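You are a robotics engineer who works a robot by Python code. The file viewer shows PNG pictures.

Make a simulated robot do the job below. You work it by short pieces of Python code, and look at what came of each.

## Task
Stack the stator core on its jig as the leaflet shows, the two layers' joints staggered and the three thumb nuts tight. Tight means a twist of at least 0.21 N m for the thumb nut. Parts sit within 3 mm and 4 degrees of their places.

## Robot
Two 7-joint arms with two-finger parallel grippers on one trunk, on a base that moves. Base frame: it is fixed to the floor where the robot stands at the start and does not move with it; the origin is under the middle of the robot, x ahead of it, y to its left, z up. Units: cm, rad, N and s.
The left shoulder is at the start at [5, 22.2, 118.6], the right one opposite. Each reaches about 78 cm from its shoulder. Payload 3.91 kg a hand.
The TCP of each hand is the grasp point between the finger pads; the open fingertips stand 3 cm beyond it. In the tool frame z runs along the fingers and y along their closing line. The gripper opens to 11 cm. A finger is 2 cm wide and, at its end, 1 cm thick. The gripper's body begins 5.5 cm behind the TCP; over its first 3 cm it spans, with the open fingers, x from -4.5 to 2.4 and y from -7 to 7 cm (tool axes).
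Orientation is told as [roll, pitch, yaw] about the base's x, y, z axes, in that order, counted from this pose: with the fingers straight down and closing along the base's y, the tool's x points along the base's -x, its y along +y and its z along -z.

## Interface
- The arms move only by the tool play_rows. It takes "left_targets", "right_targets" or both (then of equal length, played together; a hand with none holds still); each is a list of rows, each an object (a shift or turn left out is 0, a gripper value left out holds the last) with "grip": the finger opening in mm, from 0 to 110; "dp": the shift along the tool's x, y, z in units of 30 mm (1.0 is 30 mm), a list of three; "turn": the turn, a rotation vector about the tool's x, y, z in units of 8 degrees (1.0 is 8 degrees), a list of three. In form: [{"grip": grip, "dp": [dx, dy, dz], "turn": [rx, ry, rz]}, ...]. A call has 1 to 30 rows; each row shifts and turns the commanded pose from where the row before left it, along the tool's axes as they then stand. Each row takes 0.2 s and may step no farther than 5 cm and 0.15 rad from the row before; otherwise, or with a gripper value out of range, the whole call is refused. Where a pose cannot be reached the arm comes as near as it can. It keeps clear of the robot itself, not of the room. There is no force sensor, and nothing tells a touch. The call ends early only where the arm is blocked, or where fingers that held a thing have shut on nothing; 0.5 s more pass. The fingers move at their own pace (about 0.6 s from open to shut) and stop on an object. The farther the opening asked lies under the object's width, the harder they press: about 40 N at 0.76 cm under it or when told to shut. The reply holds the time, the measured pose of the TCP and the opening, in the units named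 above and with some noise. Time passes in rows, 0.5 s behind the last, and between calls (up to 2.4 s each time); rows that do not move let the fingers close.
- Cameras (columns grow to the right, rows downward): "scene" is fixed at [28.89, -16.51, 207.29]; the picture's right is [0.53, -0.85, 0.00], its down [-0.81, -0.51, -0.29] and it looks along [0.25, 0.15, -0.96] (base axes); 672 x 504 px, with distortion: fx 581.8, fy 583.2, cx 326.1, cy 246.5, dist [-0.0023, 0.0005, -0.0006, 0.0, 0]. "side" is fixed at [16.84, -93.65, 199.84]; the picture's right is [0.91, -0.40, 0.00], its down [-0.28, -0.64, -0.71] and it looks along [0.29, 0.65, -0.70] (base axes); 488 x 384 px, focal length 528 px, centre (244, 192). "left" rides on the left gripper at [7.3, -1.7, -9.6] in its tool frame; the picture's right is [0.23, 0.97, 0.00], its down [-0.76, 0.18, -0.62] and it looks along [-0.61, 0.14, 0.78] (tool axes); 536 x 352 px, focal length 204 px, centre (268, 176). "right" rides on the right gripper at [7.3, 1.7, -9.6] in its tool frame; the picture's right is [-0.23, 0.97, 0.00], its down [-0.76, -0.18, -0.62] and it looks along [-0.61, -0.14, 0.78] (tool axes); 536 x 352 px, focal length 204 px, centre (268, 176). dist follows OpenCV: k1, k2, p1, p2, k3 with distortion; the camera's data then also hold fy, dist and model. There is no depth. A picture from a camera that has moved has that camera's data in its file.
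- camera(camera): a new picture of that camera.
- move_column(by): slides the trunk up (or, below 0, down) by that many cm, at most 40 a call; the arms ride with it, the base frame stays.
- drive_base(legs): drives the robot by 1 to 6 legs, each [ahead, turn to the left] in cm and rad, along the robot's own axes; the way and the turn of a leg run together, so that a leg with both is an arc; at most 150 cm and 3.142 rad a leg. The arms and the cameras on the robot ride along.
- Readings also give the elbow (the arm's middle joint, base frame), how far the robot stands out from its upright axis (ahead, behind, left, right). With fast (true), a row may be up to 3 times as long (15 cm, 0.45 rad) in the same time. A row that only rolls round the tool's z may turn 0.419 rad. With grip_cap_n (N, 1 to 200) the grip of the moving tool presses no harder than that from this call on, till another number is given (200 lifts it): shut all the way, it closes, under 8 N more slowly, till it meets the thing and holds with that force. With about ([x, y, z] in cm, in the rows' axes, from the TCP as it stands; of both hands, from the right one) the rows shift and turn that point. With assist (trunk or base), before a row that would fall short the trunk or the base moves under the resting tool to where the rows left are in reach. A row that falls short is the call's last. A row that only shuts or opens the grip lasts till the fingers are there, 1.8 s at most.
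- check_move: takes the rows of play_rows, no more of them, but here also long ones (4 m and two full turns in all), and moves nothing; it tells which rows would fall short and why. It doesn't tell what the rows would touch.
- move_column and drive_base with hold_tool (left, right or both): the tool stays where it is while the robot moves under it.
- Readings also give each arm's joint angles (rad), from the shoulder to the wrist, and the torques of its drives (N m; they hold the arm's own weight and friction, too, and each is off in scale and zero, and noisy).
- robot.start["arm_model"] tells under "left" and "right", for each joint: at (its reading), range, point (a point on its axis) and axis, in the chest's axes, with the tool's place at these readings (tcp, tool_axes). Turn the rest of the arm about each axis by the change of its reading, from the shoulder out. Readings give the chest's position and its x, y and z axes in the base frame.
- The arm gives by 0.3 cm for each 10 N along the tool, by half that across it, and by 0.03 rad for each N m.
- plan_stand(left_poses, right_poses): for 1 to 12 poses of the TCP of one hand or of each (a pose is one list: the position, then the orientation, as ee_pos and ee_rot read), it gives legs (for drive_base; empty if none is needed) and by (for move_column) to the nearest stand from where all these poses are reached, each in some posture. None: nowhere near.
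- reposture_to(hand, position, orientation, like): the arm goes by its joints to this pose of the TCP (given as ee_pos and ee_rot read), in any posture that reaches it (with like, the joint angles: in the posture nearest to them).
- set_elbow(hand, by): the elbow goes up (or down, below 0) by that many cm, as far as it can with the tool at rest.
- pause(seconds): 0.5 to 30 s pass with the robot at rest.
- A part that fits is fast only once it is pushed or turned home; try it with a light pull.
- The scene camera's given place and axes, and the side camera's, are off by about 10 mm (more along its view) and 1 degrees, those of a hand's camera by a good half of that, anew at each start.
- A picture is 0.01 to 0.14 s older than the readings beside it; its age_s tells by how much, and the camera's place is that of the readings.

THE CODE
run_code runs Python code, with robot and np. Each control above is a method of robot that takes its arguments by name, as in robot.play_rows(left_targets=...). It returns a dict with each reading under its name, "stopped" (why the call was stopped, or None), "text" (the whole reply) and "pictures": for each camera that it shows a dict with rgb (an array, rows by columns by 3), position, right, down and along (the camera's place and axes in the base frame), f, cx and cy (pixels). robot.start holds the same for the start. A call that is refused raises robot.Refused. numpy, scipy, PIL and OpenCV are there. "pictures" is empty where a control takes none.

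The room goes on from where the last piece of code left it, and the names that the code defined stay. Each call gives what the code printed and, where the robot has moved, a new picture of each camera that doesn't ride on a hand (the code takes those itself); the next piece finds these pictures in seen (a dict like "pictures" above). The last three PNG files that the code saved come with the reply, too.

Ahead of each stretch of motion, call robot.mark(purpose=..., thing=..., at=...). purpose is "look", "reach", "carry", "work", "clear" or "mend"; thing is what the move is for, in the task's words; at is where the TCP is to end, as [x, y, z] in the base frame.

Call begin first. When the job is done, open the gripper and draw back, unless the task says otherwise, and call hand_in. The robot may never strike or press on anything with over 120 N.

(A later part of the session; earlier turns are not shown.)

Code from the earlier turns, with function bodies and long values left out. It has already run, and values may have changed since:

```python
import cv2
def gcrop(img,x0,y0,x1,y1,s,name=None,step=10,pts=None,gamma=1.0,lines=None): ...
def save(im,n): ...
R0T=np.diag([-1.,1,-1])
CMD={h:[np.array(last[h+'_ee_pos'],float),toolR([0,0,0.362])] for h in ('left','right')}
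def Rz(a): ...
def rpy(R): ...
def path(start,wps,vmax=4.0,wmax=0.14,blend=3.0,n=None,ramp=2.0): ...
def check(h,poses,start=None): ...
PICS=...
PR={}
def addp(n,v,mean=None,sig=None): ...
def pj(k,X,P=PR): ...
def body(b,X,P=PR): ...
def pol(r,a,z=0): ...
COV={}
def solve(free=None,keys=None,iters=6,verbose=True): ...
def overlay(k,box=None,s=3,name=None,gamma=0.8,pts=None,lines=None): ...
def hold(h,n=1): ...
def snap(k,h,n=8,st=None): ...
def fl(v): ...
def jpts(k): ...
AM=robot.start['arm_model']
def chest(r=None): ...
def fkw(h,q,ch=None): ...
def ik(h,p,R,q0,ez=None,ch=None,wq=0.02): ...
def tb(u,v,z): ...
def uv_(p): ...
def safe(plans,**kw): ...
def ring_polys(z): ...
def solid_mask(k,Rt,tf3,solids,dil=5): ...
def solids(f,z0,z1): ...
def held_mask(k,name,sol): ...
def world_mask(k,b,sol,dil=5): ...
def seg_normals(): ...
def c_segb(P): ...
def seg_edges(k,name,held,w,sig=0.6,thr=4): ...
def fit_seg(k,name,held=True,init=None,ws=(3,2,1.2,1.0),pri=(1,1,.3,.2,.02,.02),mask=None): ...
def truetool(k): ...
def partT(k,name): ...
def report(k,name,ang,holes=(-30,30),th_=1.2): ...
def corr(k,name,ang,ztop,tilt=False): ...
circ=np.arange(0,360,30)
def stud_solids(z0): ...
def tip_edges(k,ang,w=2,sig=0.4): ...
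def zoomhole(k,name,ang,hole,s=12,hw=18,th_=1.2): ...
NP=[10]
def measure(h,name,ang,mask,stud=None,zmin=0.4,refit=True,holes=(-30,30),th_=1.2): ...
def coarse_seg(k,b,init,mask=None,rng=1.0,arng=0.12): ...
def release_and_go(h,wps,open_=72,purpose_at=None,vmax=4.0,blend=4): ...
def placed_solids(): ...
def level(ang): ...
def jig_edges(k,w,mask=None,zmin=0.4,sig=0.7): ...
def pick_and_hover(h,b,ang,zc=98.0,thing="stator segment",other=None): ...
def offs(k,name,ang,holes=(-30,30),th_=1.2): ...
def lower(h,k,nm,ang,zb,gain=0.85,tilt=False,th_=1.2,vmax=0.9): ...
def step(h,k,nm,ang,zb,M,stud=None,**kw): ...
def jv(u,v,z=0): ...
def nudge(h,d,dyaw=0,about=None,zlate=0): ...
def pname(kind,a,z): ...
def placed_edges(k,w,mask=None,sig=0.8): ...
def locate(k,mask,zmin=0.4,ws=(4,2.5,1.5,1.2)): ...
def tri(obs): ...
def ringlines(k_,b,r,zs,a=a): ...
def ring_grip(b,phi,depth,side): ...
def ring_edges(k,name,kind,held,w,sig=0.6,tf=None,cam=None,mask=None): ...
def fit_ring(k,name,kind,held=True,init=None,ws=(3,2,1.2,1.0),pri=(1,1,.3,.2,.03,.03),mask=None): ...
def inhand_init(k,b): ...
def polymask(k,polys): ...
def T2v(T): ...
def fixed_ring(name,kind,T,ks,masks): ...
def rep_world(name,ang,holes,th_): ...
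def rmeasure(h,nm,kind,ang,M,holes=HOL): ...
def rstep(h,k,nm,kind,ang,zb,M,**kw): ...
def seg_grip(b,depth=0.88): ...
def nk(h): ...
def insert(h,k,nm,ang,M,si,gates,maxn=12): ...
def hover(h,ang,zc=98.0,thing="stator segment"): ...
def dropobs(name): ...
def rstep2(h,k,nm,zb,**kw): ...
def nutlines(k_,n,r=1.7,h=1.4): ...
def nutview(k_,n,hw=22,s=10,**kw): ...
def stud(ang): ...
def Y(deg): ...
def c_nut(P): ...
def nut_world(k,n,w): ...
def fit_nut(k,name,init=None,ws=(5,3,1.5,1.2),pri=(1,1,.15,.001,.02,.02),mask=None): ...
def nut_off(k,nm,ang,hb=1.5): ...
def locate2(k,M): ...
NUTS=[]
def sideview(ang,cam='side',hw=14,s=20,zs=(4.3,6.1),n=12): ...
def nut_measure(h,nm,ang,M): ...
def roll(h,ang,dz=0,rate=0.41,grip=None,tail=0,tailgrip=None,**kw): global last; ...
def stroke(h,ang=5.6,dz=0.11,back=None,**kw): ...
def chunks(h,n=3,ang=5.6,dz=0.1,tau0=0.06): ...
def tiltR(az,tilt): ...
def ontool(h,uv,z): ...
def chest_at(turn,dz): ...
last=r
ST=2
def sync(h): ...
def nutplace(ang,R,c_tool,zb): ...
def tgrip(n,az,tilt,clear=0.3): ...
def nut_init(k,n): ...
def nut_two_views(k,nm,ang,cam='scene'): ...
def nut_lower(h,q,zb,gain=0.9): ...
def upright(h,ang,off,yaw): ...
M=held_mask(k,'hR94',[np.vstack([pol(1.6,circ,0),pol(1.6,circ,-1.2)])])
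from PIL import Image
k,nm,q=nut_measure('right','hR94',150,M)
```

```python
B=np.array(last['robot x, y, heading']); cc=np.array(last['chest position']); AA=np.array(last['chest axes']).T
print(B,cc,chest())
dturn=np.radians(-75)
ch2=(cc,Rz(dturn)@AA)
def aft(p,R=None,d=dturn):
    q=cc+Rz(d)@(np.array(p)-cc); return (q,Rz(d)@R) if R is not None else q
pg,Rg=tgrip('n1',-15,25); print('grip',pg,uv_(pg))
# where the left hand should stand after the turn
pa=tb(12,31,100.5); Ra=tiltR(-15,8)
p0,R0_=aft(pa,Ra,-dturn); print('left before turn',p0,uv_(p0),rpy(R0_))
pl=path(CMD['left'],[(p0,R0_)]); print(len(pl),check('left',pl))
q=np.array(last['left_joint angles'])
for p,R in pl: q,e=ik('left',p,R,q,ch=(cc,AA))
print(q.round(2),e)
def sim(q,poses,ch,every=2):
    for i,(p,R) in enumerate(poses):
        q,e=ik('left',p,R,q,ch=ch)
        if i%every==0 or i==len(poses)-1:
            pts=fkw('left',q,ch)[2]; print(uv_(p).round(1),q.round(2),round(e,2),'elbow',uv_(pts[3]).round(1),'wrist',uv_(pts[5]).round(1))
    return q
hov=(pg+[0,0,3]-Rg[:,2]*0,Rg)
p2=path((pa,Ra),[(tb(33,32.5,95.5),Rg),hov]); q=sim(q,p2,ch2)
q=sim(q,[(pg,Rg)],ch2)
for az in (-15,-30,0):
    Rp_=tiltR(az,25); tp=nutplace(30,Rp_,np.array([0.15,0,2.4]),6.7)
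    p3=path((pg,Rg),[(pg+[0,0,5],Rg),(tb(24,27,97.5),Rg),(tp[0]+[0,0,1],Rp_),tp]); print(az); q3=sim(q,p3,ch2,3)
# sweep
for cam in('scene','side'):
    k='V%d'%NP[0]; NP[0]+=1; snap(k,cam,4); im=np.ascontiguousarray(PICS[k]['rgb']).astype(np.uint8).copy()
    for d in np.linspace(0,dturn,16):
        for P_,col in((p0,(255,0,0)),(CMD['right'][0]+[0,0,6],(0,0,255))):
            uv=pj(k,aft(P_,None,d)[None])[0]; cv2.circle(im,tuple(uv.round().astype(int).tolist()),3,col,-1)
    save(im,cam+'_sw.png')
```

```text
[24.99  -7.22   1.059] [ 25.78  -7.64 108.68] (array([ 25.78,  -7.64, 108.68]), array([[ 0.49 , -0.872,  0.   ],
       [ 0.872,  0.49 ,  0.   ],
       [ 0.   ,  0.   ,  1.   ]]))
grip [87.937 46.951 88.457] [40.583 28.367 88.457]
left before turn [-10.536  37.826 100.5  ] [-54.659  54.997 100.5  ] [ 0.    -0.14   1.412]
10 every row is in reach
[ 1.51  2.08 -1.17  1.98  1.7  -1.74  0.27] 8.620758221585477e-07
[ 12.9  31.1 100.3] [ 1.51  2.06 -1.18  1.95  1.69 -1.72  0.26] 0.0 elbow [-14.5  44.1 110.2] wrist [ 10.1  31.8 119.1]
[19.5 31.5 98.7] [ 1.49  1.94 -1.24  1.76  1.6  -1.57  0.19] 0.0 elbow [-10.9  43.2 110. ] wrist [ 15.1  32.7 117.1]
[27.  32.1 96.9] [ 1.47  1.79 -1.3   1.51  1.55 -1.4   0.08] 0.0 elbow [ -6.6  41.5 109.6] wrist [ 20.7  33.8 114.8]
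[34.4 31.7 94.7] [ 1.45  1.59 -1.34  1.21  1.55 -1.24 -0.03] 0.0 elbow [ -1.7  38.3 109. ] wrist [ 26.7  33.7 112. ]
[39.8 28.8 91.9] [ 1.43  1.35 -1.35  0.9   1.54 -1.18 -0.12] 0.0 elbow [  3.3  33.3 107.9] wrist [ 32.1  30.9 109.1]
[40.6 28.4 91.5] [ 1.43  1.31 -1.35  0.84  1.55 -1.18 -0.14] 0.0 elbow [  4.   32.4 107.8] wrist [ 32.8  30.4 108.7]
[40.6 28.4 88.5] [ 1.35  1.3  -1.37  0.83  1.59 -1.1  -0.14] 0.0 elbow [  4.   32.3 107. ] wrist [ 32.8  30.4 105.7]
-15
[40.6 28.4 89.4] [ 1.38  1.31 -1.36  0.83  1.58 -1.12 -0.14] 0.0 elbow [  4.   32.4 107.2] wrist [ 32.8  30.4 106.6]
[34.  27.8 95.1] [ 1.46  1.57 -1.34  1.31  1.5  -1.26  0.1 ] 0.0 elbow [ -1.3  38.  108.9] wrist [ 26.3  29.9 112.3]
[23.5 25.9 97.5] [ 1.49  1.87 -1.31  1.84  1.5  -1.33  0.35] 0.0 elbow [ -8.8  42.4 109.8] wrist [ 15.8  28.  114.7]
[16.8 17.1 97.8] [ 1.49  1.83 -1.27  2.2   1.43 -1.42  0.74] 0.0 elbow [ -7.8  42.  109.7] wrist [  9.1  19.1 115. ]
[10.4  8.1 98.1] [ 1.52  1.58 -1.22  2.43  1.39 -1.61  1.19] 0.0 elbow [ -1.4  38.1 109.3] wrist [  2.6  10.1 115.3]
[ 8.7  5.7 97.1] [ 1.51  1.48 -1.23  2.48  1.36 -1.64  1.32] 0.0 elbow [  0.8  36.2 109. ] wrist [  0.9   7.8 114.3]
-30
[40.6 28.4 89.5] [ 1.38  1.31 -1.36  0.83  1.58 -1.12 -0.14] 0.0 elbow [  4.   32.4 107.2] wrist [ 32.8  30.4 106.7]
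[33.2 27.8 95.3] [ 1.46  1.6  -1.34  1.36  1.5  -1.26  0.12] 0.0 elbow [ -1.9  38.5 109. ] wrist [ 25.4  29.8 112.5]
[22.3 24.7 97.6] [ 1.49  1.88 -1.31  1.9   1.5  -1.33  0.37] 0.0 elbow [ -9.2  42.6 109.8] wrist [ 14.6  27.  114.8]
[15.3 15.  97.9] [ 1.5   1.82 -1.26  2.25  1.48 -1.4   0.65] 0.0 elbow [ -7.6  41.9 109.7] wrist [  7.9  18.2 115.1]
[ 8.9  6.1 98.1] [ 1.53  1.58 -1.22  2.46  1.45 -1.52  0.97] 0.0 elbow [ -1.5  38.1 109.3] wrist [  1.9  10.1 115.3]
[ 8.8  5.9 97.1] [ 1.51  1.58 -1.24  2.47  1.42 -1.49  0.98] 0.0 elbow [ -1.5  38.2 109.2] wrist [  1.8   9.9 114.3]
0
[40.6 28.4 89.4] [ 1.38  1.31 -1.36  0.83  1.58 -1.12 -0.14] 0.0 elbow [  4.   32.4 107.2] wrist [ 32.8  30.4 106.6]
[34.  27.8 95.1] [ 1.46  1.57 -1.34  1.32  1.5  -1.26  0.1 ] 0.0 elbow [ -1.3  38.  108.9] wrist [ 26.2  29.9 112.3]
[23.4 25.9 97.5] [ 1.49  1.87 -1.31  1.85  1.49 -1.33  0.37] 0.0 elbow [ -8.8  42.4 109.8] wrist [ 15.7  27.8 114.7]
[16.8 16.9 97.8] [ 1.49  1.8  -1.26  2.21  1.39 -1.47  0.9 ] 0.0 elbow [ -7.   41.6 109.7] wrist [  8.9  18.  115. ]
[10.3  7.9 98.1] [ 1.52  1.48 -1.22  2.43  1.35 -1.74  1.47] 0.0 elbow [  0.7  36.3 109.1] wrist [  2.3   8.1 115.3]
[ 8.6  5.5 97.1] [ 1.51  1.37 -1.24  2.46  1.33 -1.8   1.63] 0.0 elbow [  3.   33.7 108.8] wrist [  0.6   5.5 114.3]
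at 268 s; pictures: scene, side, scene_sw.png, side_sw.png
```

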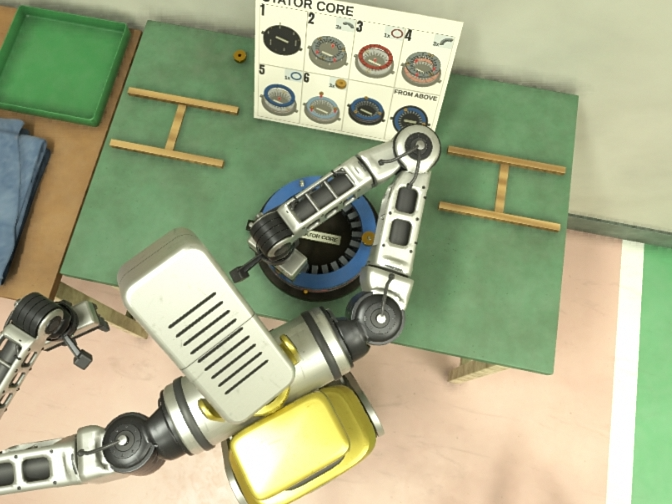

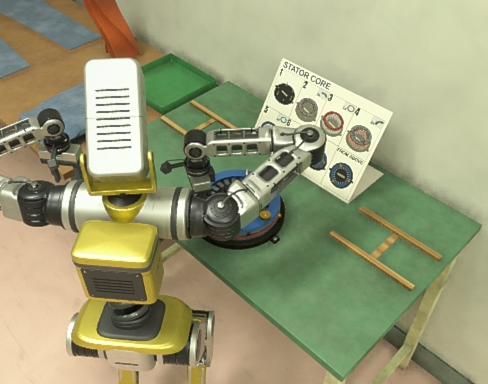

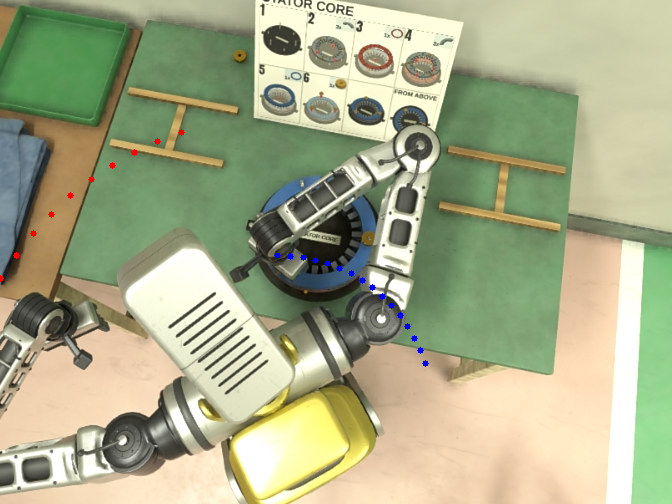

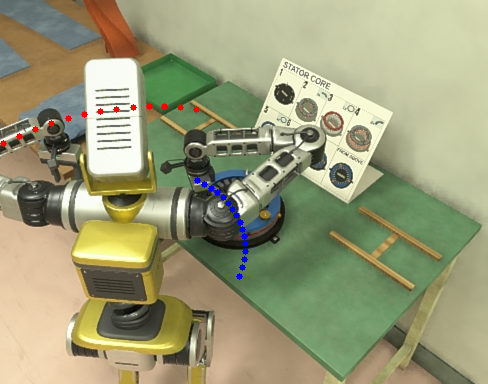

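```python
dturn=np.radians(-72)
pa=tb(10,24,100.5); Ra=tiltR(-18,5)
p0,R0_=aft(pa,Ra,-dturn); print('left before turn',p0,uv_(p0),rpy(R0_))
pl=path(CMD['left'],[(p0,R0_)]); 
pr=path(CMD['right'],[(CMD['right'][0]+[0,0,6.5],CMD['right'][1])],vmax=2.5,ramp=1.5)
print(len(pl),len(pr))
robot.mark(purpose="clear",thing="thumb nut",at=fl(pr[-1][0]))
r=safe({'right':(hold('right',2)+pr,[50]+[None]*(len(pr)+1)),'left':(pl,[48]+[None]*(len(pl)-1))})
assert not r['stopped'] and r['right_ee_pos'][2]>100 and r['left_ee_pos'][2]>99.5
robot.mark(purpose="reach",thing="thumb nut",at=fl(pg))
r=robot.drive_base(legs=[[0,float(dturn)]]); last=r; print(r['text'])
sync('left'); sync('right'); print(uv_(CMD['left'][0]),uv_(CMD['right'][0]))
```

```text
left before turn [ -1.014  38.023 100.5  ] [-45.695  51.782 100.5  ] [ 0.    -0.087  1.308]
7 4
right t 270.0 pos [49.23, 7.84, 101.18] rot [-0.001, 0.003, -0.151] err [0.09 0.1  0.1 ] [-0.001  0.003 -0.006] w 5.02 
   q [1.983, 0.782, -1.457, 2.4, 2.068, -1.618, 2.859] tau [7.54, -1.28, 4.37, -2.21, -0.08, 0.05, 0.1] chest z 108.71
left t 270.0 pos [-1.16, 38.05, 100.61] rot [0.001, -0.089, 1.303] err [-0.15  0.03  0.11] [ 0.002  0.001 -0.004] w 4.83 
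   q [1.51, 1.857, -1.119, 2.108, 1.745, -1.82, 0.525] tau [1.73, 0.96, 5.63, -0.76, 0.01, 0.0, 0.02] chest z 108.71
t: 273.3
left_ee_pos: [60.29, 32.5, 100.59]
left_ee_rot: [0.005, -0.088, 0.063]
left_grip_width: 4.83
left_joint angles: [1.506, 1.852, -1.115, 2.107, 1.744, -1.822, 0.529]
left_joint torques: [2.46, 0.64, 5.53, -1.2, 0.11, -0.08, -0.03]
left_elbow: [33.28, 42.99, 109.8]
right_ee_pos: [48.0, -24.92, 101.25]
right_ee_rot: [-0.001, 0.004, -1.392]
right_grip_width: 5.02
right_joint angles: [1.983, 0.782, -1.457, 2.403, 2.068, -1.618, 2.859]
right_joint torques: [8.07, -1.28, 4.57, -2.85, 0.0, 0.02, 0.08]
right_elbow: [43.44, -53.19, 117.58]
trunk travel left (down, up): [-32.8, 15.4]
robot x, y, heading: [25.72, -7.8, -0.179]
stands out: [32.6, 29.3, 57.2, 48.0]
chest position: [25.79, -7.66, 108.71]
chest axes: [[0.9834, -0.1815, -0.0001], [0.1815, 0.9834, 0.0002], [0.0001, -0.0002, 1.0]]
[  9.599  24.738 100.59 ] [-22.379 -24.511 101.25 ]
at 273 s; pictures: scene, side
```

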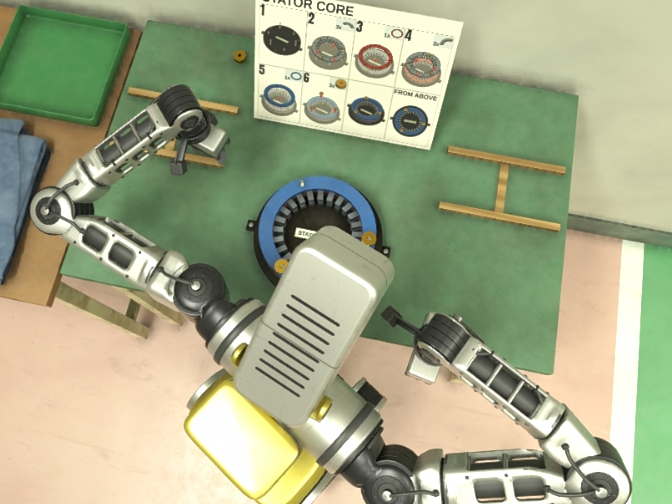

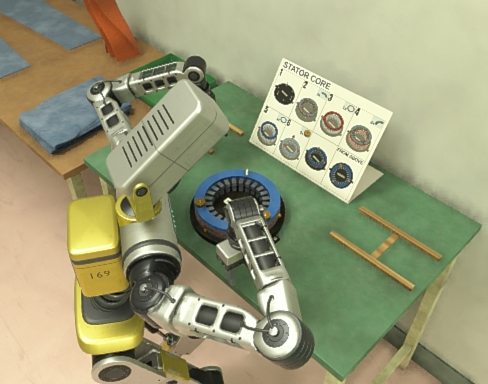

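```python
pg,Rg=tgrip('n1',-15,25)
hov=(pg+[0,0,3]+jv(-0.6,0.4),Rg)
p2=path(CMD['left'],[(tb(32,30.5,95.5),Rg),hov]); print(len(p2))
r=safe({'left':(p2,None)})
k=nk('left')
addp('n1b',PR['n1'],None,[1,1,.05])
uv=pj(k,PR['n1'][None])[0]; print(uv)
im=gcrop(PICS[k]['rgb'],0,0,536,352,2,step=40,gamma=0.8,pts=pj(k,PR['n1']+pol(1.4,np.arange(0,360,30)))); save(im,'a.png')
```

```text
11
left t 275.8 pos [87.08, 46.98, 91.43] rot [0.002, -0.437, 0.099] err [-0.15 -0.13 -0.03] [ 0.002 -0.    -0.003] w 4.83 
   q [1.391, 1.213, -1.26, 0.824, 1.482, -1.197, -0.131] tau [9.18, 3.19, 4.91, 1.11, 0.07, 0.42, 0.06] chest z 108.82
[267.801 116.844]
at 276 s; pictures: scene, side, a.png
```

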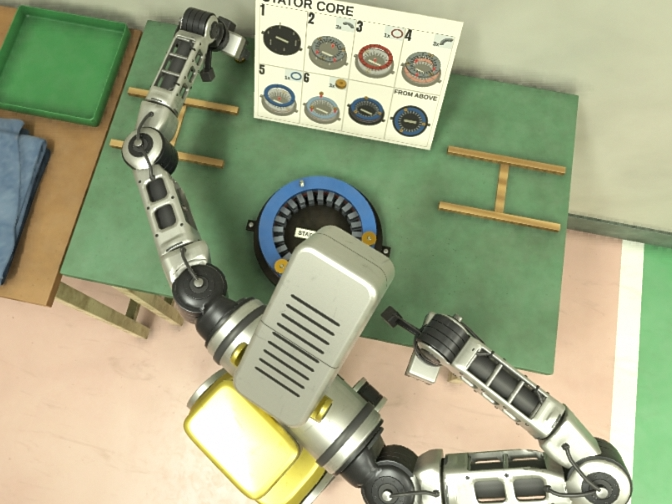

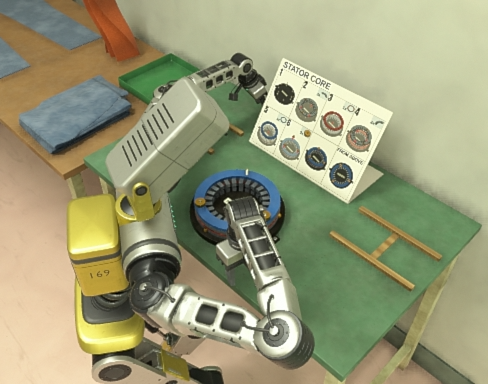

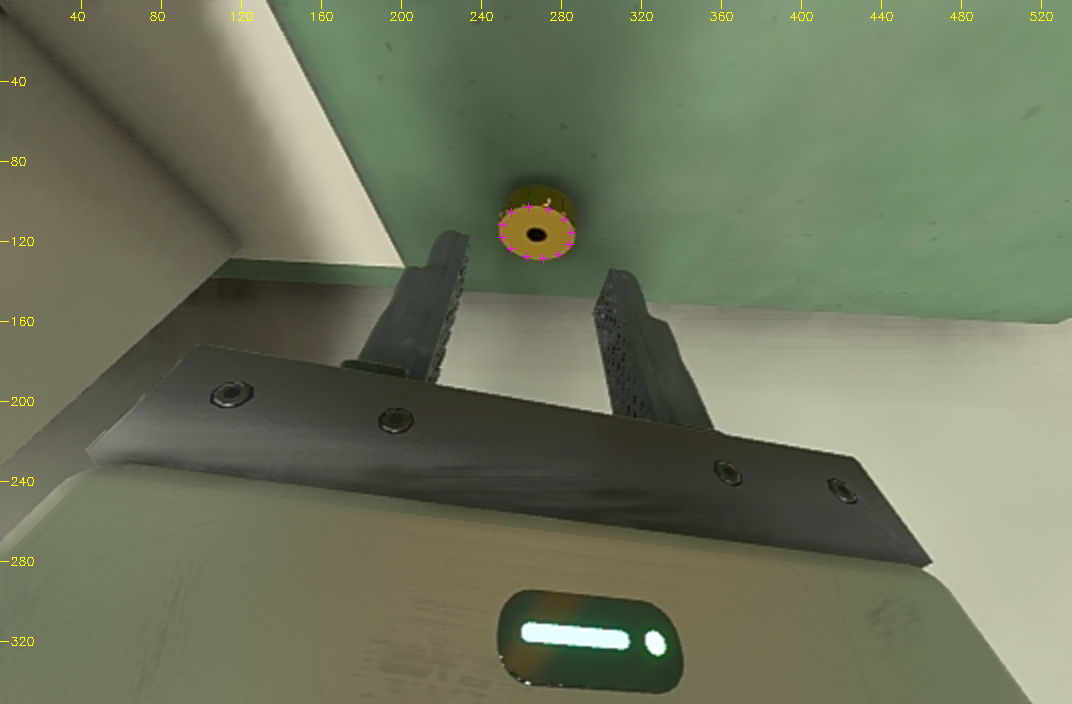

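```python
for w in (3,1.5,1.2):
    n=nut_world(k,'n1b',w); solve(['n1b'],verbose=False)
print(n,PR['n1b'],COV['n1b'],PR['n1'])
tmc=truetool(k)[0]-PICS[k]['cmd'][0]; print('true-cmd',tmc, 'true-read',truetool(k)[0]-np.array(last['left_ee_pos']))
# free-height fit
addp('n1c',PR['n1b'],None,[1,1,1]); 
for w in (1.5,1.2):
    n=nut_world(k,'n1c',w); solve(['n1c'],verbose=False)
print(PR['n1c'],COV['n1c']); dropobs('n1c')
overlay(k,(230,80,310,150),10,'a.png')
print(tgrip('n1b',-15,25))
for kk in ('hR94','hR112','hR113'): 
    if kk in PR: print(kk,PR[kk])
print([ (kk,PR[kk].round(2)) for kk in PR if kk.startswith('hR9') or kk.startswith('hR11')])
```

```text
54 [88.909 47.069 86.229] [0.044 0.014 0.041] [88.811 47.041 86.295]
true-cmd [-0.132 -0.158  0.019] true-read [ 0.023 -0.027  0.046]
[89.05  47.102 86.092] [0.075 0.02  0.072]
(array([88.035, 46.978, 88.457]), array([[-0.901, -0.103,  0.42 ],
       [-0.093,  0.995,  0.044],
       [-0.423,  0.   , -0.906]]))
hR94 [-0.037 -0.013 -2.095 -0.     0.003  0.008]
hR112 [-0.154 -0.024 -2.383  0.     0.001  0.409]
hR113 [-0.166 -0.022 -2.363  0.     0.003  0.417]
[('hR9', array([-0.02, -9.93, -2.04,  1.57,  0.01,  0.08])), ('hR11', array([-0.02, -9.93, -2.04,  1.56,  0.01,  0.08])), ('hR90', array([ -0.  , -11.02,  -2.45,   0.01,   0.02,  -0.01])), ('hR91', array([ -0.  , -11.  ,  -2.43,   0.  ,   0.02,  -0.01])), ('hR94', array([-0.04, -0.01, -2.09, -0.  ,  0.  ,  0.01])), ('hR95', array([-0.04, -0.01, -2.09, -0.  ,  0.01,  0.01])), ('hR98', array([-0.05, -0.01, -2.07, -0.  ,  0.01,  0.02])), ('hR99', array([-0.06, -0.  , -2.05, -0.  ,  0.01,  0.02])), ('hR112', array([-0.15, -0.02, -2.38,  0.  ,  0.  ,  0.41])), ('hR113', array([-0.17, -0.02, -2.36,  0.  ,  0.  ,  0.42])), ('hR115', array([-0.17, -0.02, -2.36,  0.  ,  0.  ,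  0.42])), ('hR116', array([-0.17, -0.02, -2.35,  0.  ,  0.  ,  0.42])), ('hR117', array([ 0.02,  0.01, -2.11, -0.  , -0.  ,  0.02])), ('hR118', array([ 0.01, -0.08, -2.18,  0.  ,  0.01,  0.01])), ('hR119', array([ 0.11,  0.01, -2.22,  0.  ,  0.  ,  0.01]))]
at 276 s; pictures: a.png
```

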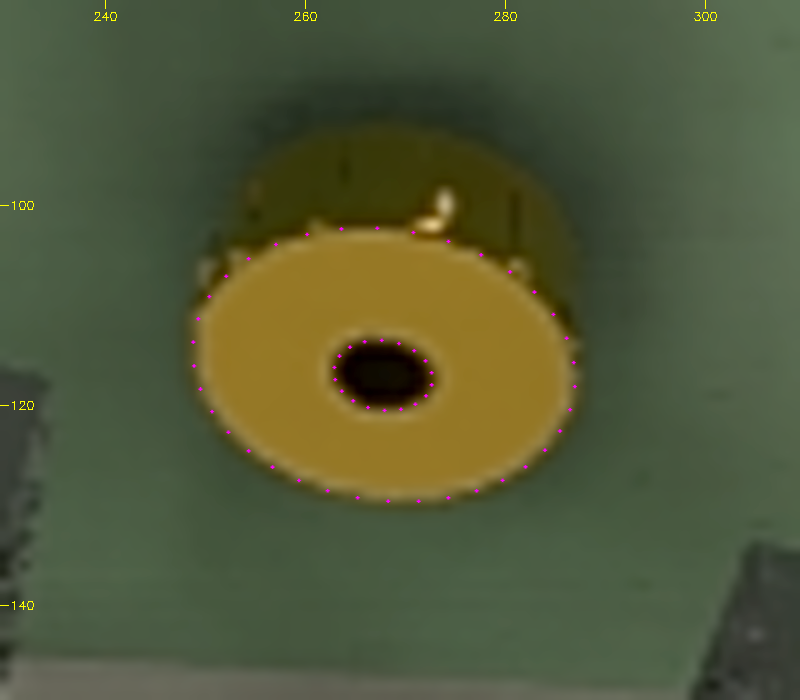

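```python
pg,Rg=tgrip('n1b',-15,25); pg=pg+[0.04,0.01,-0.07]-0.6*tmc
pp=path(CMD['left'],[(pg,Rg)],vmax=1.5,ramp=1.5); print(len(pp))
r=safe({'left':(pp+[pp[-1]]*2,[None]*(len(pp)+1)+[0])},grip_cap_n=25)
k=nk('left'); v=nut_init(k,'n1b'); print(v); v[1]=0; nm='h'+k
fit_nut(k,nm,v,pri=(1,1,.1,.001,.01,.01))
overlay(k,(200,80,340,200),7,'a.png')
```

```text
4
left t 278.0 pos [88.15, 47.04, 88.41] rot [0.003, -0.44, 0.101] err [-0.   -0.04  0.03] [ 0.003 -0.003 -0.001] w 2.71 
   q [1.33, 1.15, -1.251, 0.721, 1.506, -1.129, -0.182] tau [9.92, 3.65, 4.39, 0.93, 0.2, 0.3, 0.04] chest z 108.81
[-0.255 -0.056 -2.334  0.    -0.003  0.439]
hL125 33 rms 0.18 [-0.172  0.013 -2.338  0.     0.001  0.441] [0.047 0.017 0.086 0.001 0.009 0.007]
at 278 s; pictures: scene, side, a.png
```

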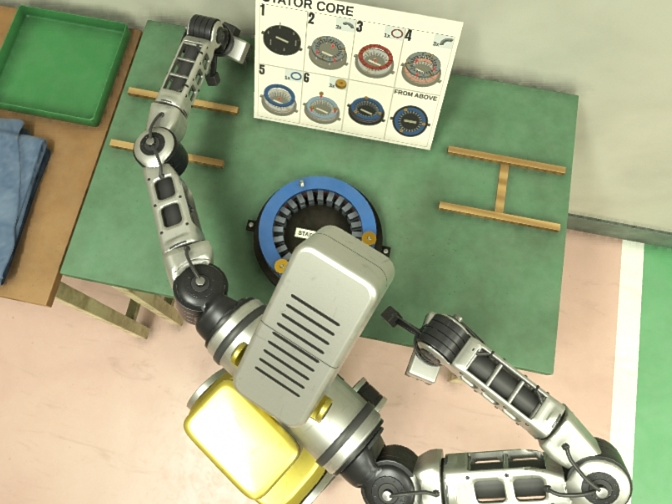

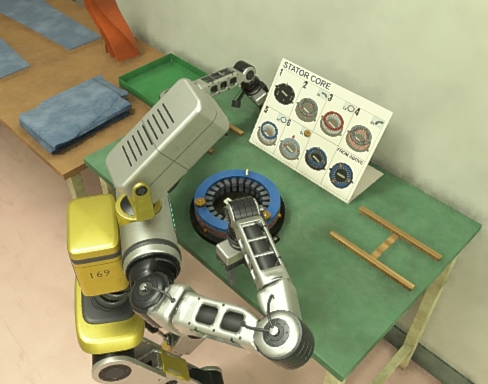

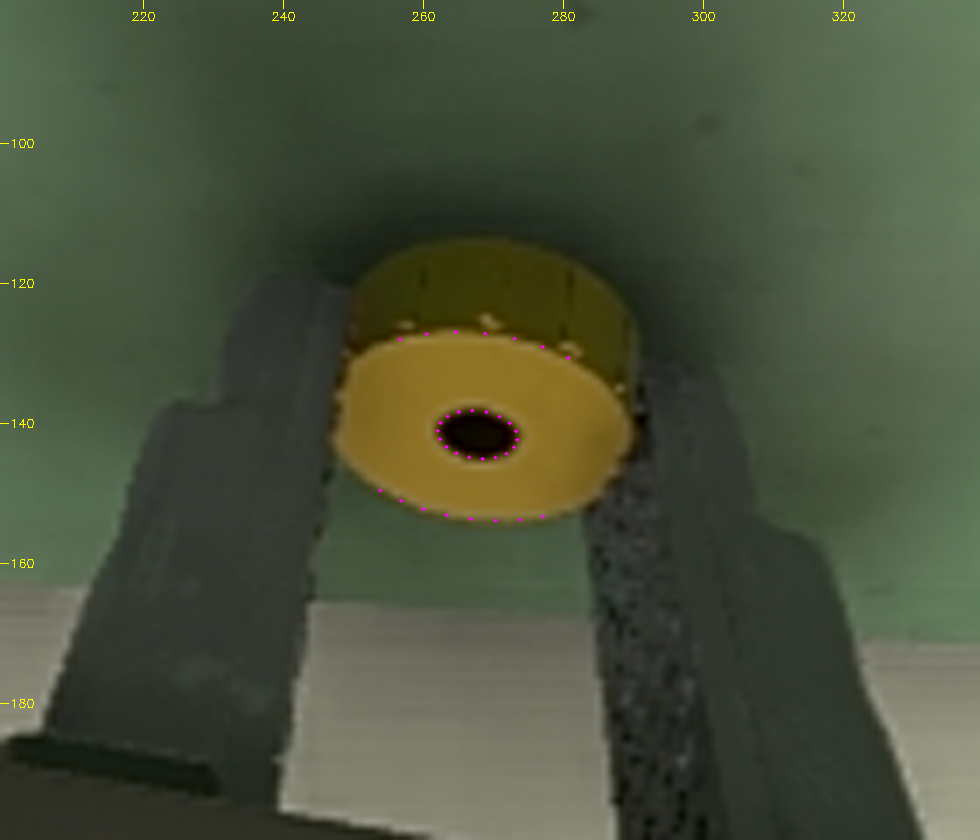

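```python
print(AM['left']['range'])
chn=chest(); q0=np.array(last['left_joint angles']); NM=nm
for az in (-15,0,10):
    Rp_=tiltR(az,25); tp=nutplace(30,Rp_,R0T@PR[NM][:3],6.7)
    p3=path(CMD['left'],[(pg+[0,0,4.5]+jv(-1,0.3),Rg),(tb(24,26,97.5),Rg),(tp[0]+[0,0,1.2],Rp_),tp]); print(az,len(p3),check('left',p3)); q3=sim(q0,p3,chn,4)
    up=(body('jig',pol(PR['Rp'][0],30,8.34))[0],Y(az)); q4=sim(q3,[up],chn)
```

```text
[[-1.15192, 2.96706], [-0.40143, 2.56563], [-2.56563, 2.56563], [0.03491, 2.51327], [-2.86234, 2.86234], [-2.00713, 2.00713], [-3.00197, 3.00197]]
-15 14 every row is in reach
[40.6 28.5 89.3] [ 1.35  1.16 -1.25  0.74  1.5  -1.15 -0.17] 0.0 elbow [  4.   31.7 106.4] wrist [ 32.9  30.6 106.5]
[29.  26.8 96.1] [ 1.39  1.6  -1.25  1.55  1.47 -1.29  0.25] 0.0 elbow [ -4.8  40.9 109.2] wrist [ 21.2  28.9 113.3]
[17.6 17.4 97.8] [ 1.42  1.69 -1.2   2.13  1.41 -1.42  0.74] 0.0 elbow [ -7.1  42.3 109.8] wrist [  9.8  19.5 115.1]
[ 8.8  5.8 98. ] [ 1.47  1.34 -1.18  2.41  1.35 -1.68  1.31] 0.0 elbow [  1.   36.  108.7] wrist [  1.    7.8 115.3]
[ 8.7  5.7 97.1] [ 1.45  1.34 -1.19  2.42  1.32 -1.66  1.31] 0.0 elbow [  0.9  36.1 108.5] wrist [  1.    7.8 114.3]
[ 9.5  5.5 95. ] [ 1.42  1.21 -1.21  2.09  1.63 -1.79  1.16] 0.0 elbow [  3.3  33.  107.7] wrist [  9.5   5.5 114. ]
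0 14 every row is in reach
[40.6 28.5 89.3] [ 1.35  1.16 -1.25  0.74  1.5  -1.15 -0.17] 0.0 elbow [  4.   31.7 106.4] wrist [ 32.9  30.6 106.6]
[28.9 26.8 96.1] [ 1.39  1.6  -1.25  1.56  1.47 -1.29  0.25] 0.0 elbow [ -4.8  40.9 109.2] wrist [ 21.1  28.9 113.3]
[17.5 17.3 97.8] [ 1.42  1.66 -1.2   2.14  1.37 -1.47  0.88] 0.0 elbow [ -6.4  41.9 109.7] wrist [  9.6  18.5 115.1]
[ 8.7  5.6 98. ] [ 1.48  1.24 -1.19  2.39  1.32 -1.83  1.61] 0.0 elbow [  2.9  33.6 108.5] wrist [  0.7   5.6 115.3]
[ 8.7  5.5 97.1] [ 1.46  1.24 -1.21  2.4   1.29 -1.81  1.62] 0.0 elbow [  2.8  33.6 108.3] wrist [  0.7   5.5 114.3]
[ 9.5  5.5 95. ] [ 1.4   1.21 -1.19  2.09  1.63 -1.8   1.42] 0.0 elbow [  3.3  32.9 107.5] wrist [  9.5   5.5 114. ]
10 14 every row is in reach
[40.6 28.5 89.3] [ 1.35  1.16 -1.25  0.74  1.5  -1.15 -0.17] 0.0 elbow [  4.   31.7 106.4] wrist [ 32.9  30.6 106.6]
[28.9 26.8 96.1] [ 1.39  1.6  -1.25  1.56  1.47 -1.29  0.25] 0.0 elbow [ -4.8  40.9 109.2] wrist [ 21.1  28.9 113.3]
[17.5 17.2 97.8] [ 1.42  1.64 -1.19  2.15  1.34 -1.51  0.97] 0.0 elbow [ -5.9  41.6 109.6] wrist [  9.5  17.8 115.1]
[ 8.8  5.4 98. ] [ 1.49  1.17 -1.2   2.36  1.32 -1.93  1.8 ] 0.0 elbow [  4.   31.9 108.4] wrist [  0.8   4.  115.3]
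[ 8.7  5.3 97.1] [ 1.47  1.17 -1.22  2.37  1.29 -1.91  1.81] 0.0 elbow [  4.   32.  108.1] wrist [  0.8   3.9 114.3]
[ 9.5  5.5 95. ] [ 1.39  1.21 -1.18  2.09  1.63 -1.8   1.59] 0.0 elbow [  3.3  32.9 107.4] wrist [  9.5   5.5 114. ]
at 278 s; pictures: scene, side
```

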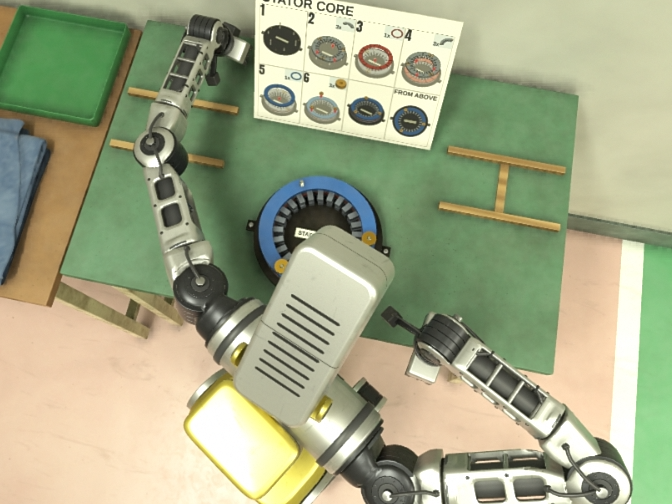

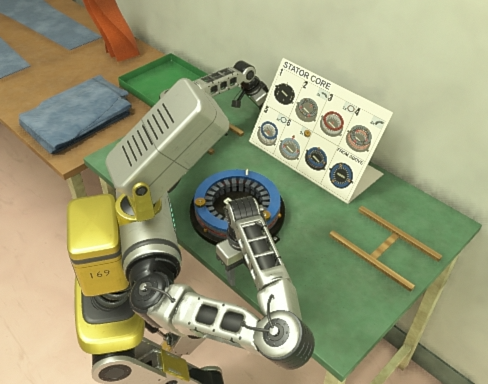

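```python
az=-10; Rp_=tiltR(az,25); tp=nutplace(30,Rp_,R0T@PR[NM][:3],6.7)
p3=path(CMD['left'],[(pg+[0,0,4.5]+jv(-1,0.3),Rg),(tb(24,26,97.5),Rg),(tp[0]+[0,0,1.2],Rp_),tp])
robot.mark(purpose="carry",thing="thumb nut",at=fl(tp[0]-[0,0,2]))
r=safe({'left':(p3,None)})
k=nk('left'); fit_nut(k,'h'+k,PR[NM]); nm='h'+k
print(type(M),M.shape,M.dtype)
ML=PICS[k]['xmask']
im=gcrop(PICS[k]['rgb'],0,0,536,352,2,step=40,gamma=0.8); save(im,'a.png')
save(np.hstack([np.dstack([M.astype(np.uint8)*255]*3),np.dstack([(ML>0).astype(np.uint8)*255]*3)]),'b.png')
```

```text
left t 281.2 pos [66.36, 14.23, 97.14] rot [-0.003, -0.438, 0.192] err [ 0.09 -0.1   0.06] [-0.002 -0.002  0.   ] w 2.72 
   q [1.485, 1.309, -1.22, 2.419, 1.318, -1.714, 1.422] tau [6.21, 1.17, 5.24, -0.71, -0.3, 0.12, -0.03] chest z 108.62
hL126 33 rms 0.39 [-0.185 -0.001 -2.275 -0.    -0.004  0.421] [0.069 0.021 0.127 0.001 0.015 0.011]
<class 'numpy.ndarray'> (352, 536) uint8
at 281 s; pictures: scene, side, a.png, b.png
```

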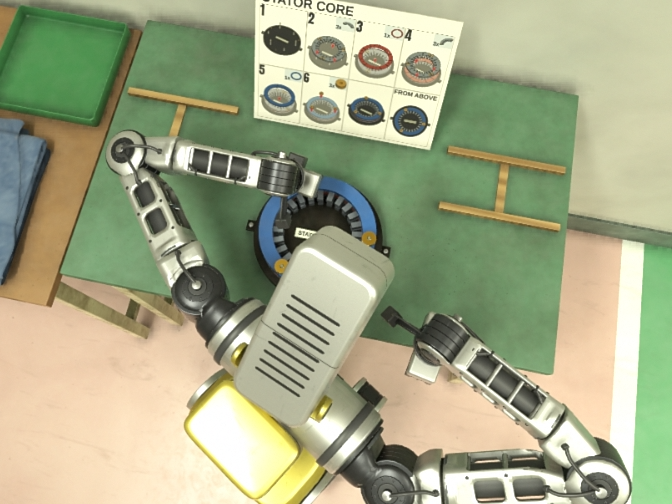

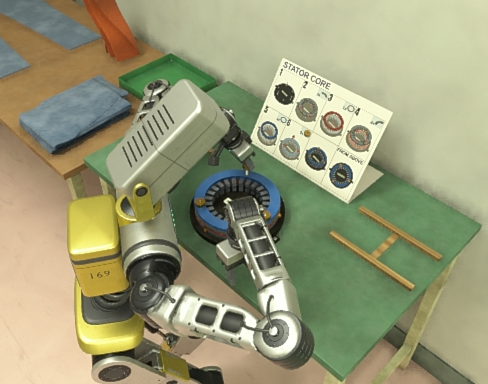

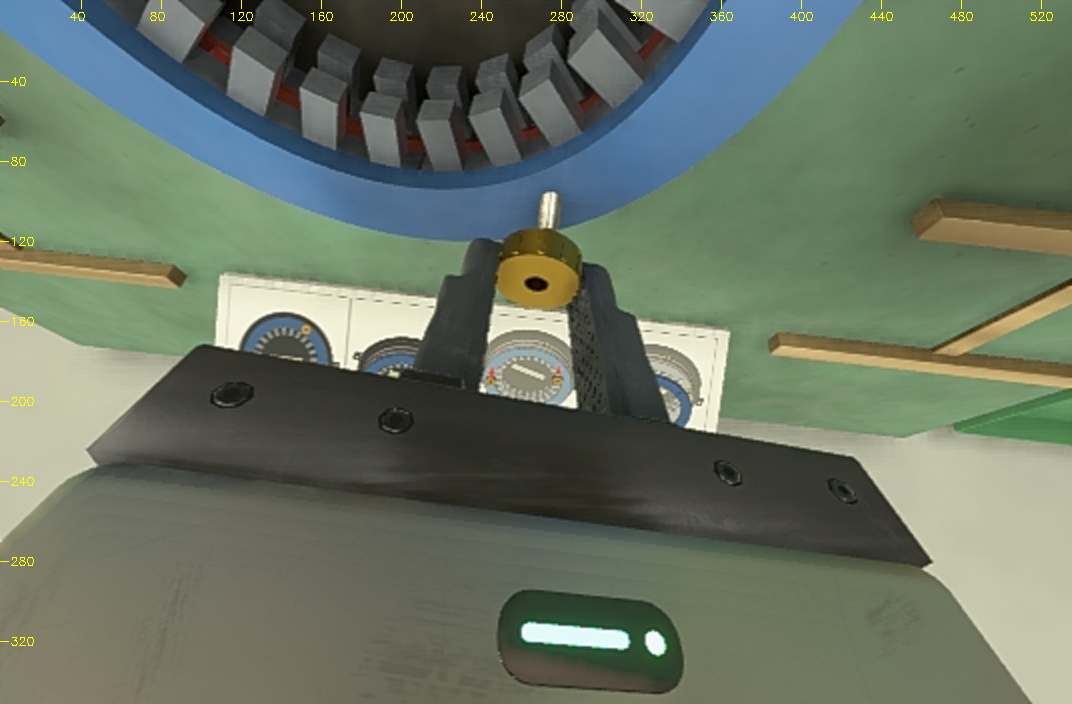

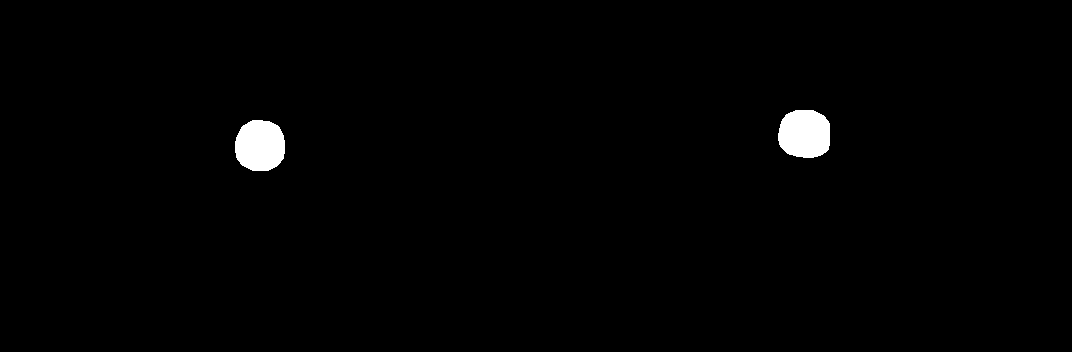

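```python
locate2(k,ML); q=nut_off(k,nm,30); q_=nut_off(k,NM,30)
sp=body('jig',np.vstack([pol(PR['Rp'][0],30,z) for z in (4.2,5,6.1)]))
overlay(k,(160,0,400,170),4,'b.png',pts=pj(k,sp))
try: nut_two_views(k,nm,30,'side')
except Exception as e: print(e)
```

```text
L126 [0, 0, 5, 0, 0, 0, 0, 26, 0, 29, 41] [-0.1   -0.075 -0.014  0.001 -0.    -0.001] [0.035 0.045 0.04  0.003 0.003 0.002]
  nut bottom off [-0.097 -0.2    6.829] axis [-0.016  0.006] true-cmd [-0.013 -0.2    0.075]
  nut bottom off [-0.087 -0.181  6.776] axis [ 0.004 -0.001] true-cmd [-0.013 -0.2    0.075]
two views: top [ 0.02  -0.19   8.209] [0.053 0.026 0.043]
at 281 s; pictures: b.png, a.png
```

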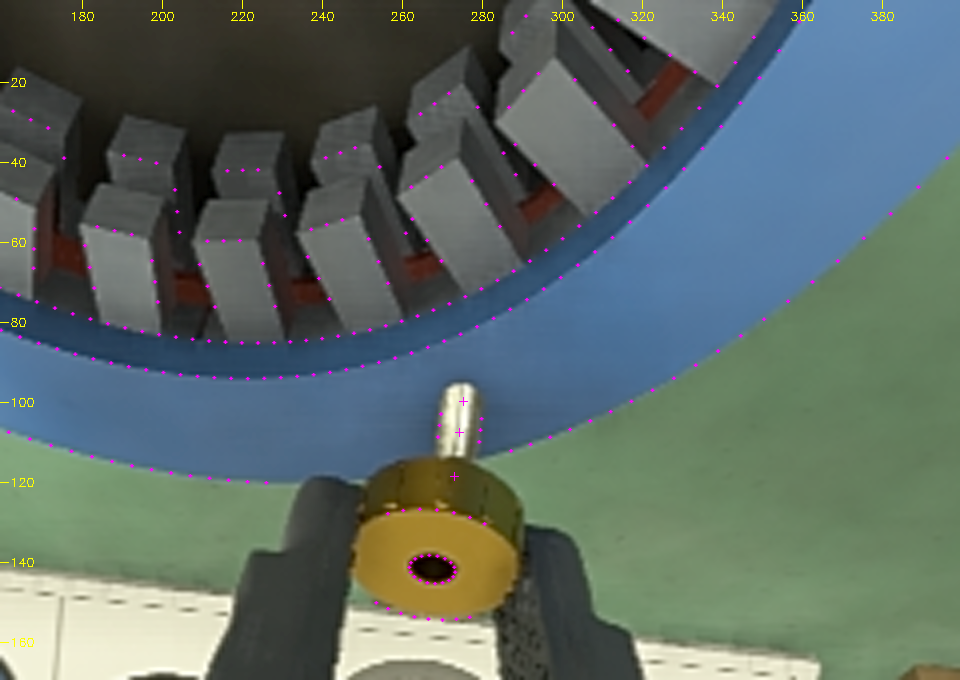

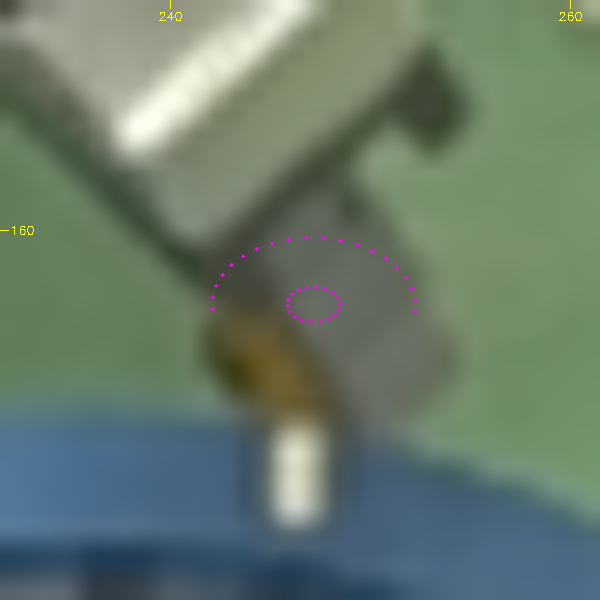

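```python
r=nut_lower('left',np.array([-0.06,-0.15,6.78]),5.8)
k,nm,q=nut_measure('left',NM,30,ML); q_=nut_off(k,NM,30)
overlay(k,(200,60,340,170),7,'b.png',pts=pj(k,sp))
```

```text
left t 282.2 pos [66.25, 14.54, 96.4] rot [-0.003, -0.443, 0.194] err [-0.02  0.07  0.3 ] [-0.001 -0.007  0.002] w 2.72 
   q [1.463, 1.326, -1.23, 2.431, 1.288, -1.688, 1.421] tau [3.97, 0.12, 2.92, -0.71, 0.01, 0.12, 0.08] chest z 108.59
hL128 33 rms 0.16 [-0.181  0.008 -2.323  0.     0.006  0.446] [0.07  0.021 0.128 0.001 0.014 0.011]
L128 [0, 0, 0, 0, 0, 0, 0, 33, 0, 31, 41] [-0.097 -0.103  0.008  0.001  0.001 -0.002] [0.033 0.043 0.039 0.002 0.003 0.002]
  nut bottom off [-0.089  0.068  6.056] axis [ 0.003 -0.004] true-cmd [-0.103 -0.109  0.32 ]
  nut bottom off [-0.068  0.061  6.045] axis [-0.001  0.002] true-cmd [-0.103 -0.109  0.32 ]
at 282 s; pictures: scene, side, b.png
```

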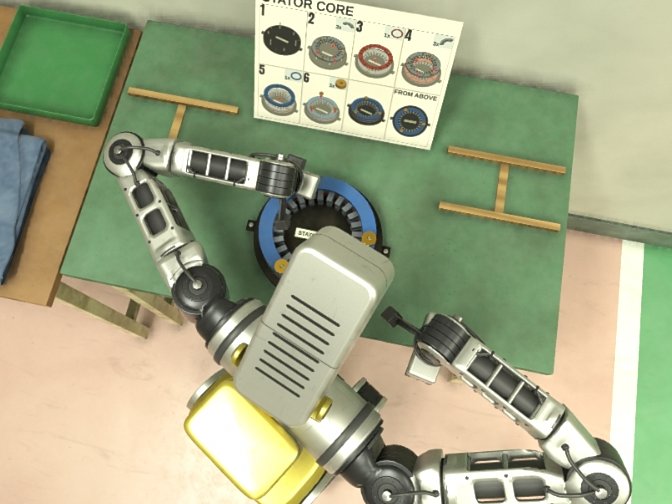

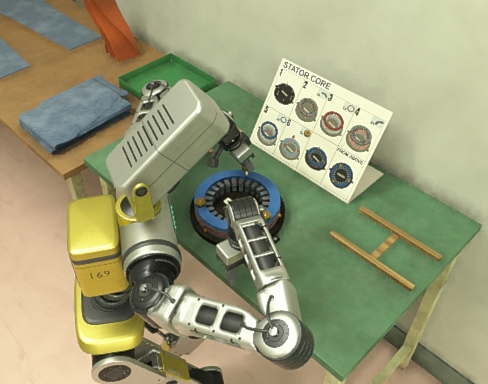

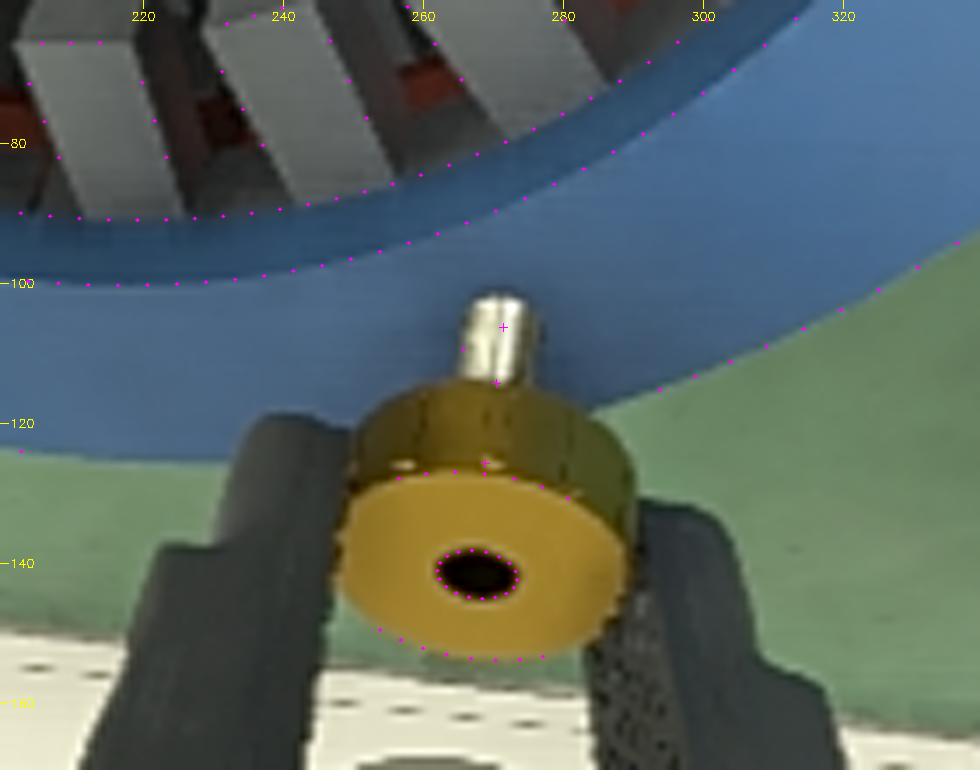

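```python
print(PR['nd'],PR['pd'],PR['tipd'])
p,R=CMD['left']
r=safe({'left':([(p+jv(0.03,-0.04,0.12),R),(p+jv(0.07,-0.11,0.08),R)],None)})
k,nm,q=nut_measure('left',NM,30,ML); q_=nut_off(k,NM,30)
overlay(k,(200,60,340,170),7,'b.png',pts=pj(k,sp))
```

```text
[1.52  0.393 1.   ] [0.393 0.402 0.464 2.7   0.7  ] [0.296 6.11 ]
left t 283.1 pos [66.32, 14.38, 96.16] rot [0.0, -0.437, 0.192] err [-0.06 -0.02 -0.02] [ 0.    -0.001  0.001] w 2.72 
   q [1.457, 1.321, -1.234, 2.424, 1.286, -1.688, 1.421] tau [6.24, 1.15, 5.1, -0.63, -0.46, 0.08, 0.08] chest z 108.56
hL129 33 rms 0.18 [-0.178  0.009 -2.329  0.     0.004  0.445] [0.07  0.021 0.128 0.001 0.014 0.011]
L129 [0, 0, 0, 0, 0, 0, 0, 35, 0, 31, 43] [-0.024 -0.02  -0.006  0.001 -0.001 -0.001] [0.032 0.042 0.038 0.002 0.003 0.002]
  nut bottom off [ 0.051 -0.027  5.804] axis [ 0.007 -0.005] true-cmd [-0.032 -0.074 -0.003]
  nut bottom off [ 0.065 -0.031  5.798] axis [ 0.004 -0.001] true-cmd [-0.032 -0.074 -0.003]
at 283 s; pictures: scene, side, b.png
```

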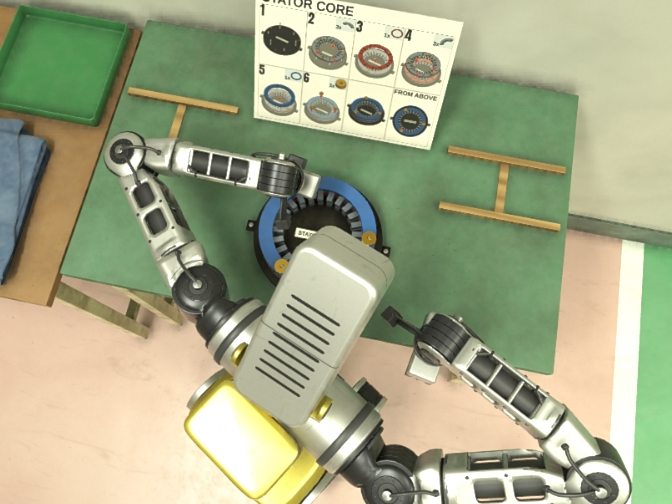

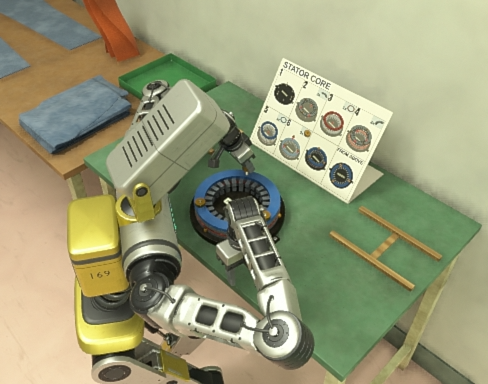

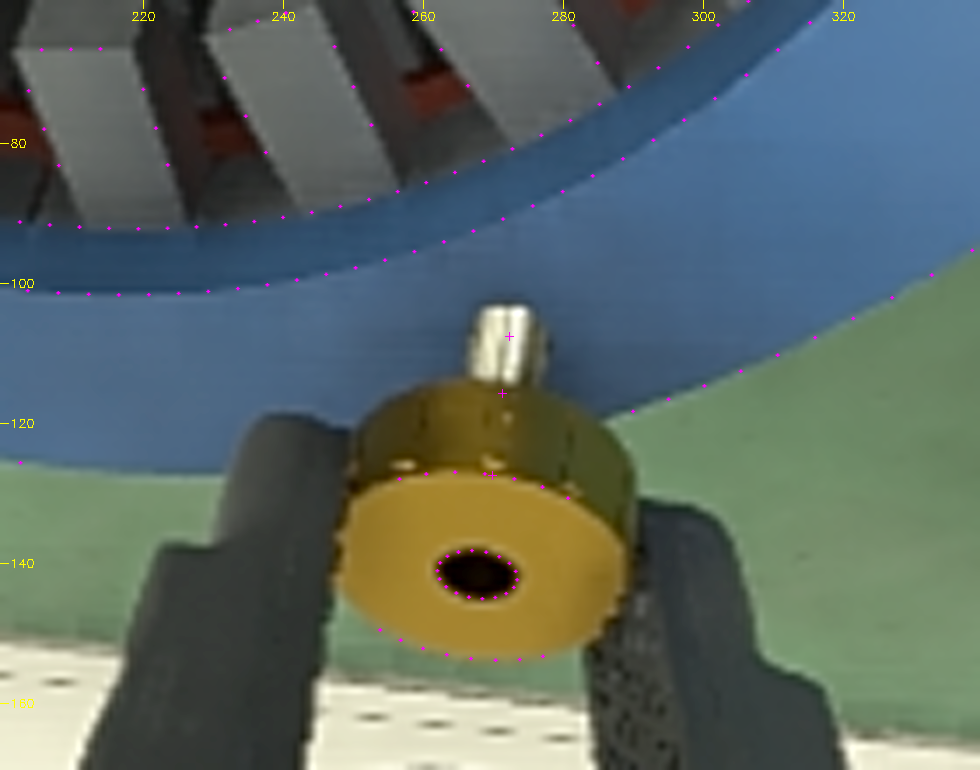

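```python
r=nut_lower('left',np.array([0.04,0.0,5.8]),4.7,0.6)
k,nm,q=nut_measure('left',NM,30,ML); q_=nut_off(k,NM,30)
overlay(k,(200,60,340,170),7,'b.png',pts=pj(k,sp))
```

```text
left t 284.4 pos [66.41, 14.37, 95.1] rot [0.001, -0.438, 0.193] err [ 0.05 -0.02  0.02] [ 0.001 -0.001  0.003] w 2.72 
   q [1.429, 1.323, -1.251, 2.431, 1.248, -1.669, 1.431] tau [5.92, 0.02, 5.33, 0.03, 0.16, 0.89, -0.04] chest z 108.6
hL130 34 rms 0.28 [-0.209  0.006 -2.317 -0.     0.003  0.451] [0.069 0.022 0.128 0.001 0.014 0.01 ]
L130 [0, 0, 0, 0, 0, 0, 0, 30, 0, 36, 45] [-0.119 -0.062 -0.015  0.     0.    -0.001] [0.029 0.038 0.036 0.002 0.003 0.001]
  nut bottom off [-0.015 -0.013  4.719] axis [ 0.012 -0.007] true-cmd [-0.036 -0.072  0.014]
  nut bottom off [ 0.04  -0.021  4.715] axis [ 0.003 -0.003] true-cmd [-0.036 -0.072  0.014]
at 284 s; pictures: scene, side, b.png
```

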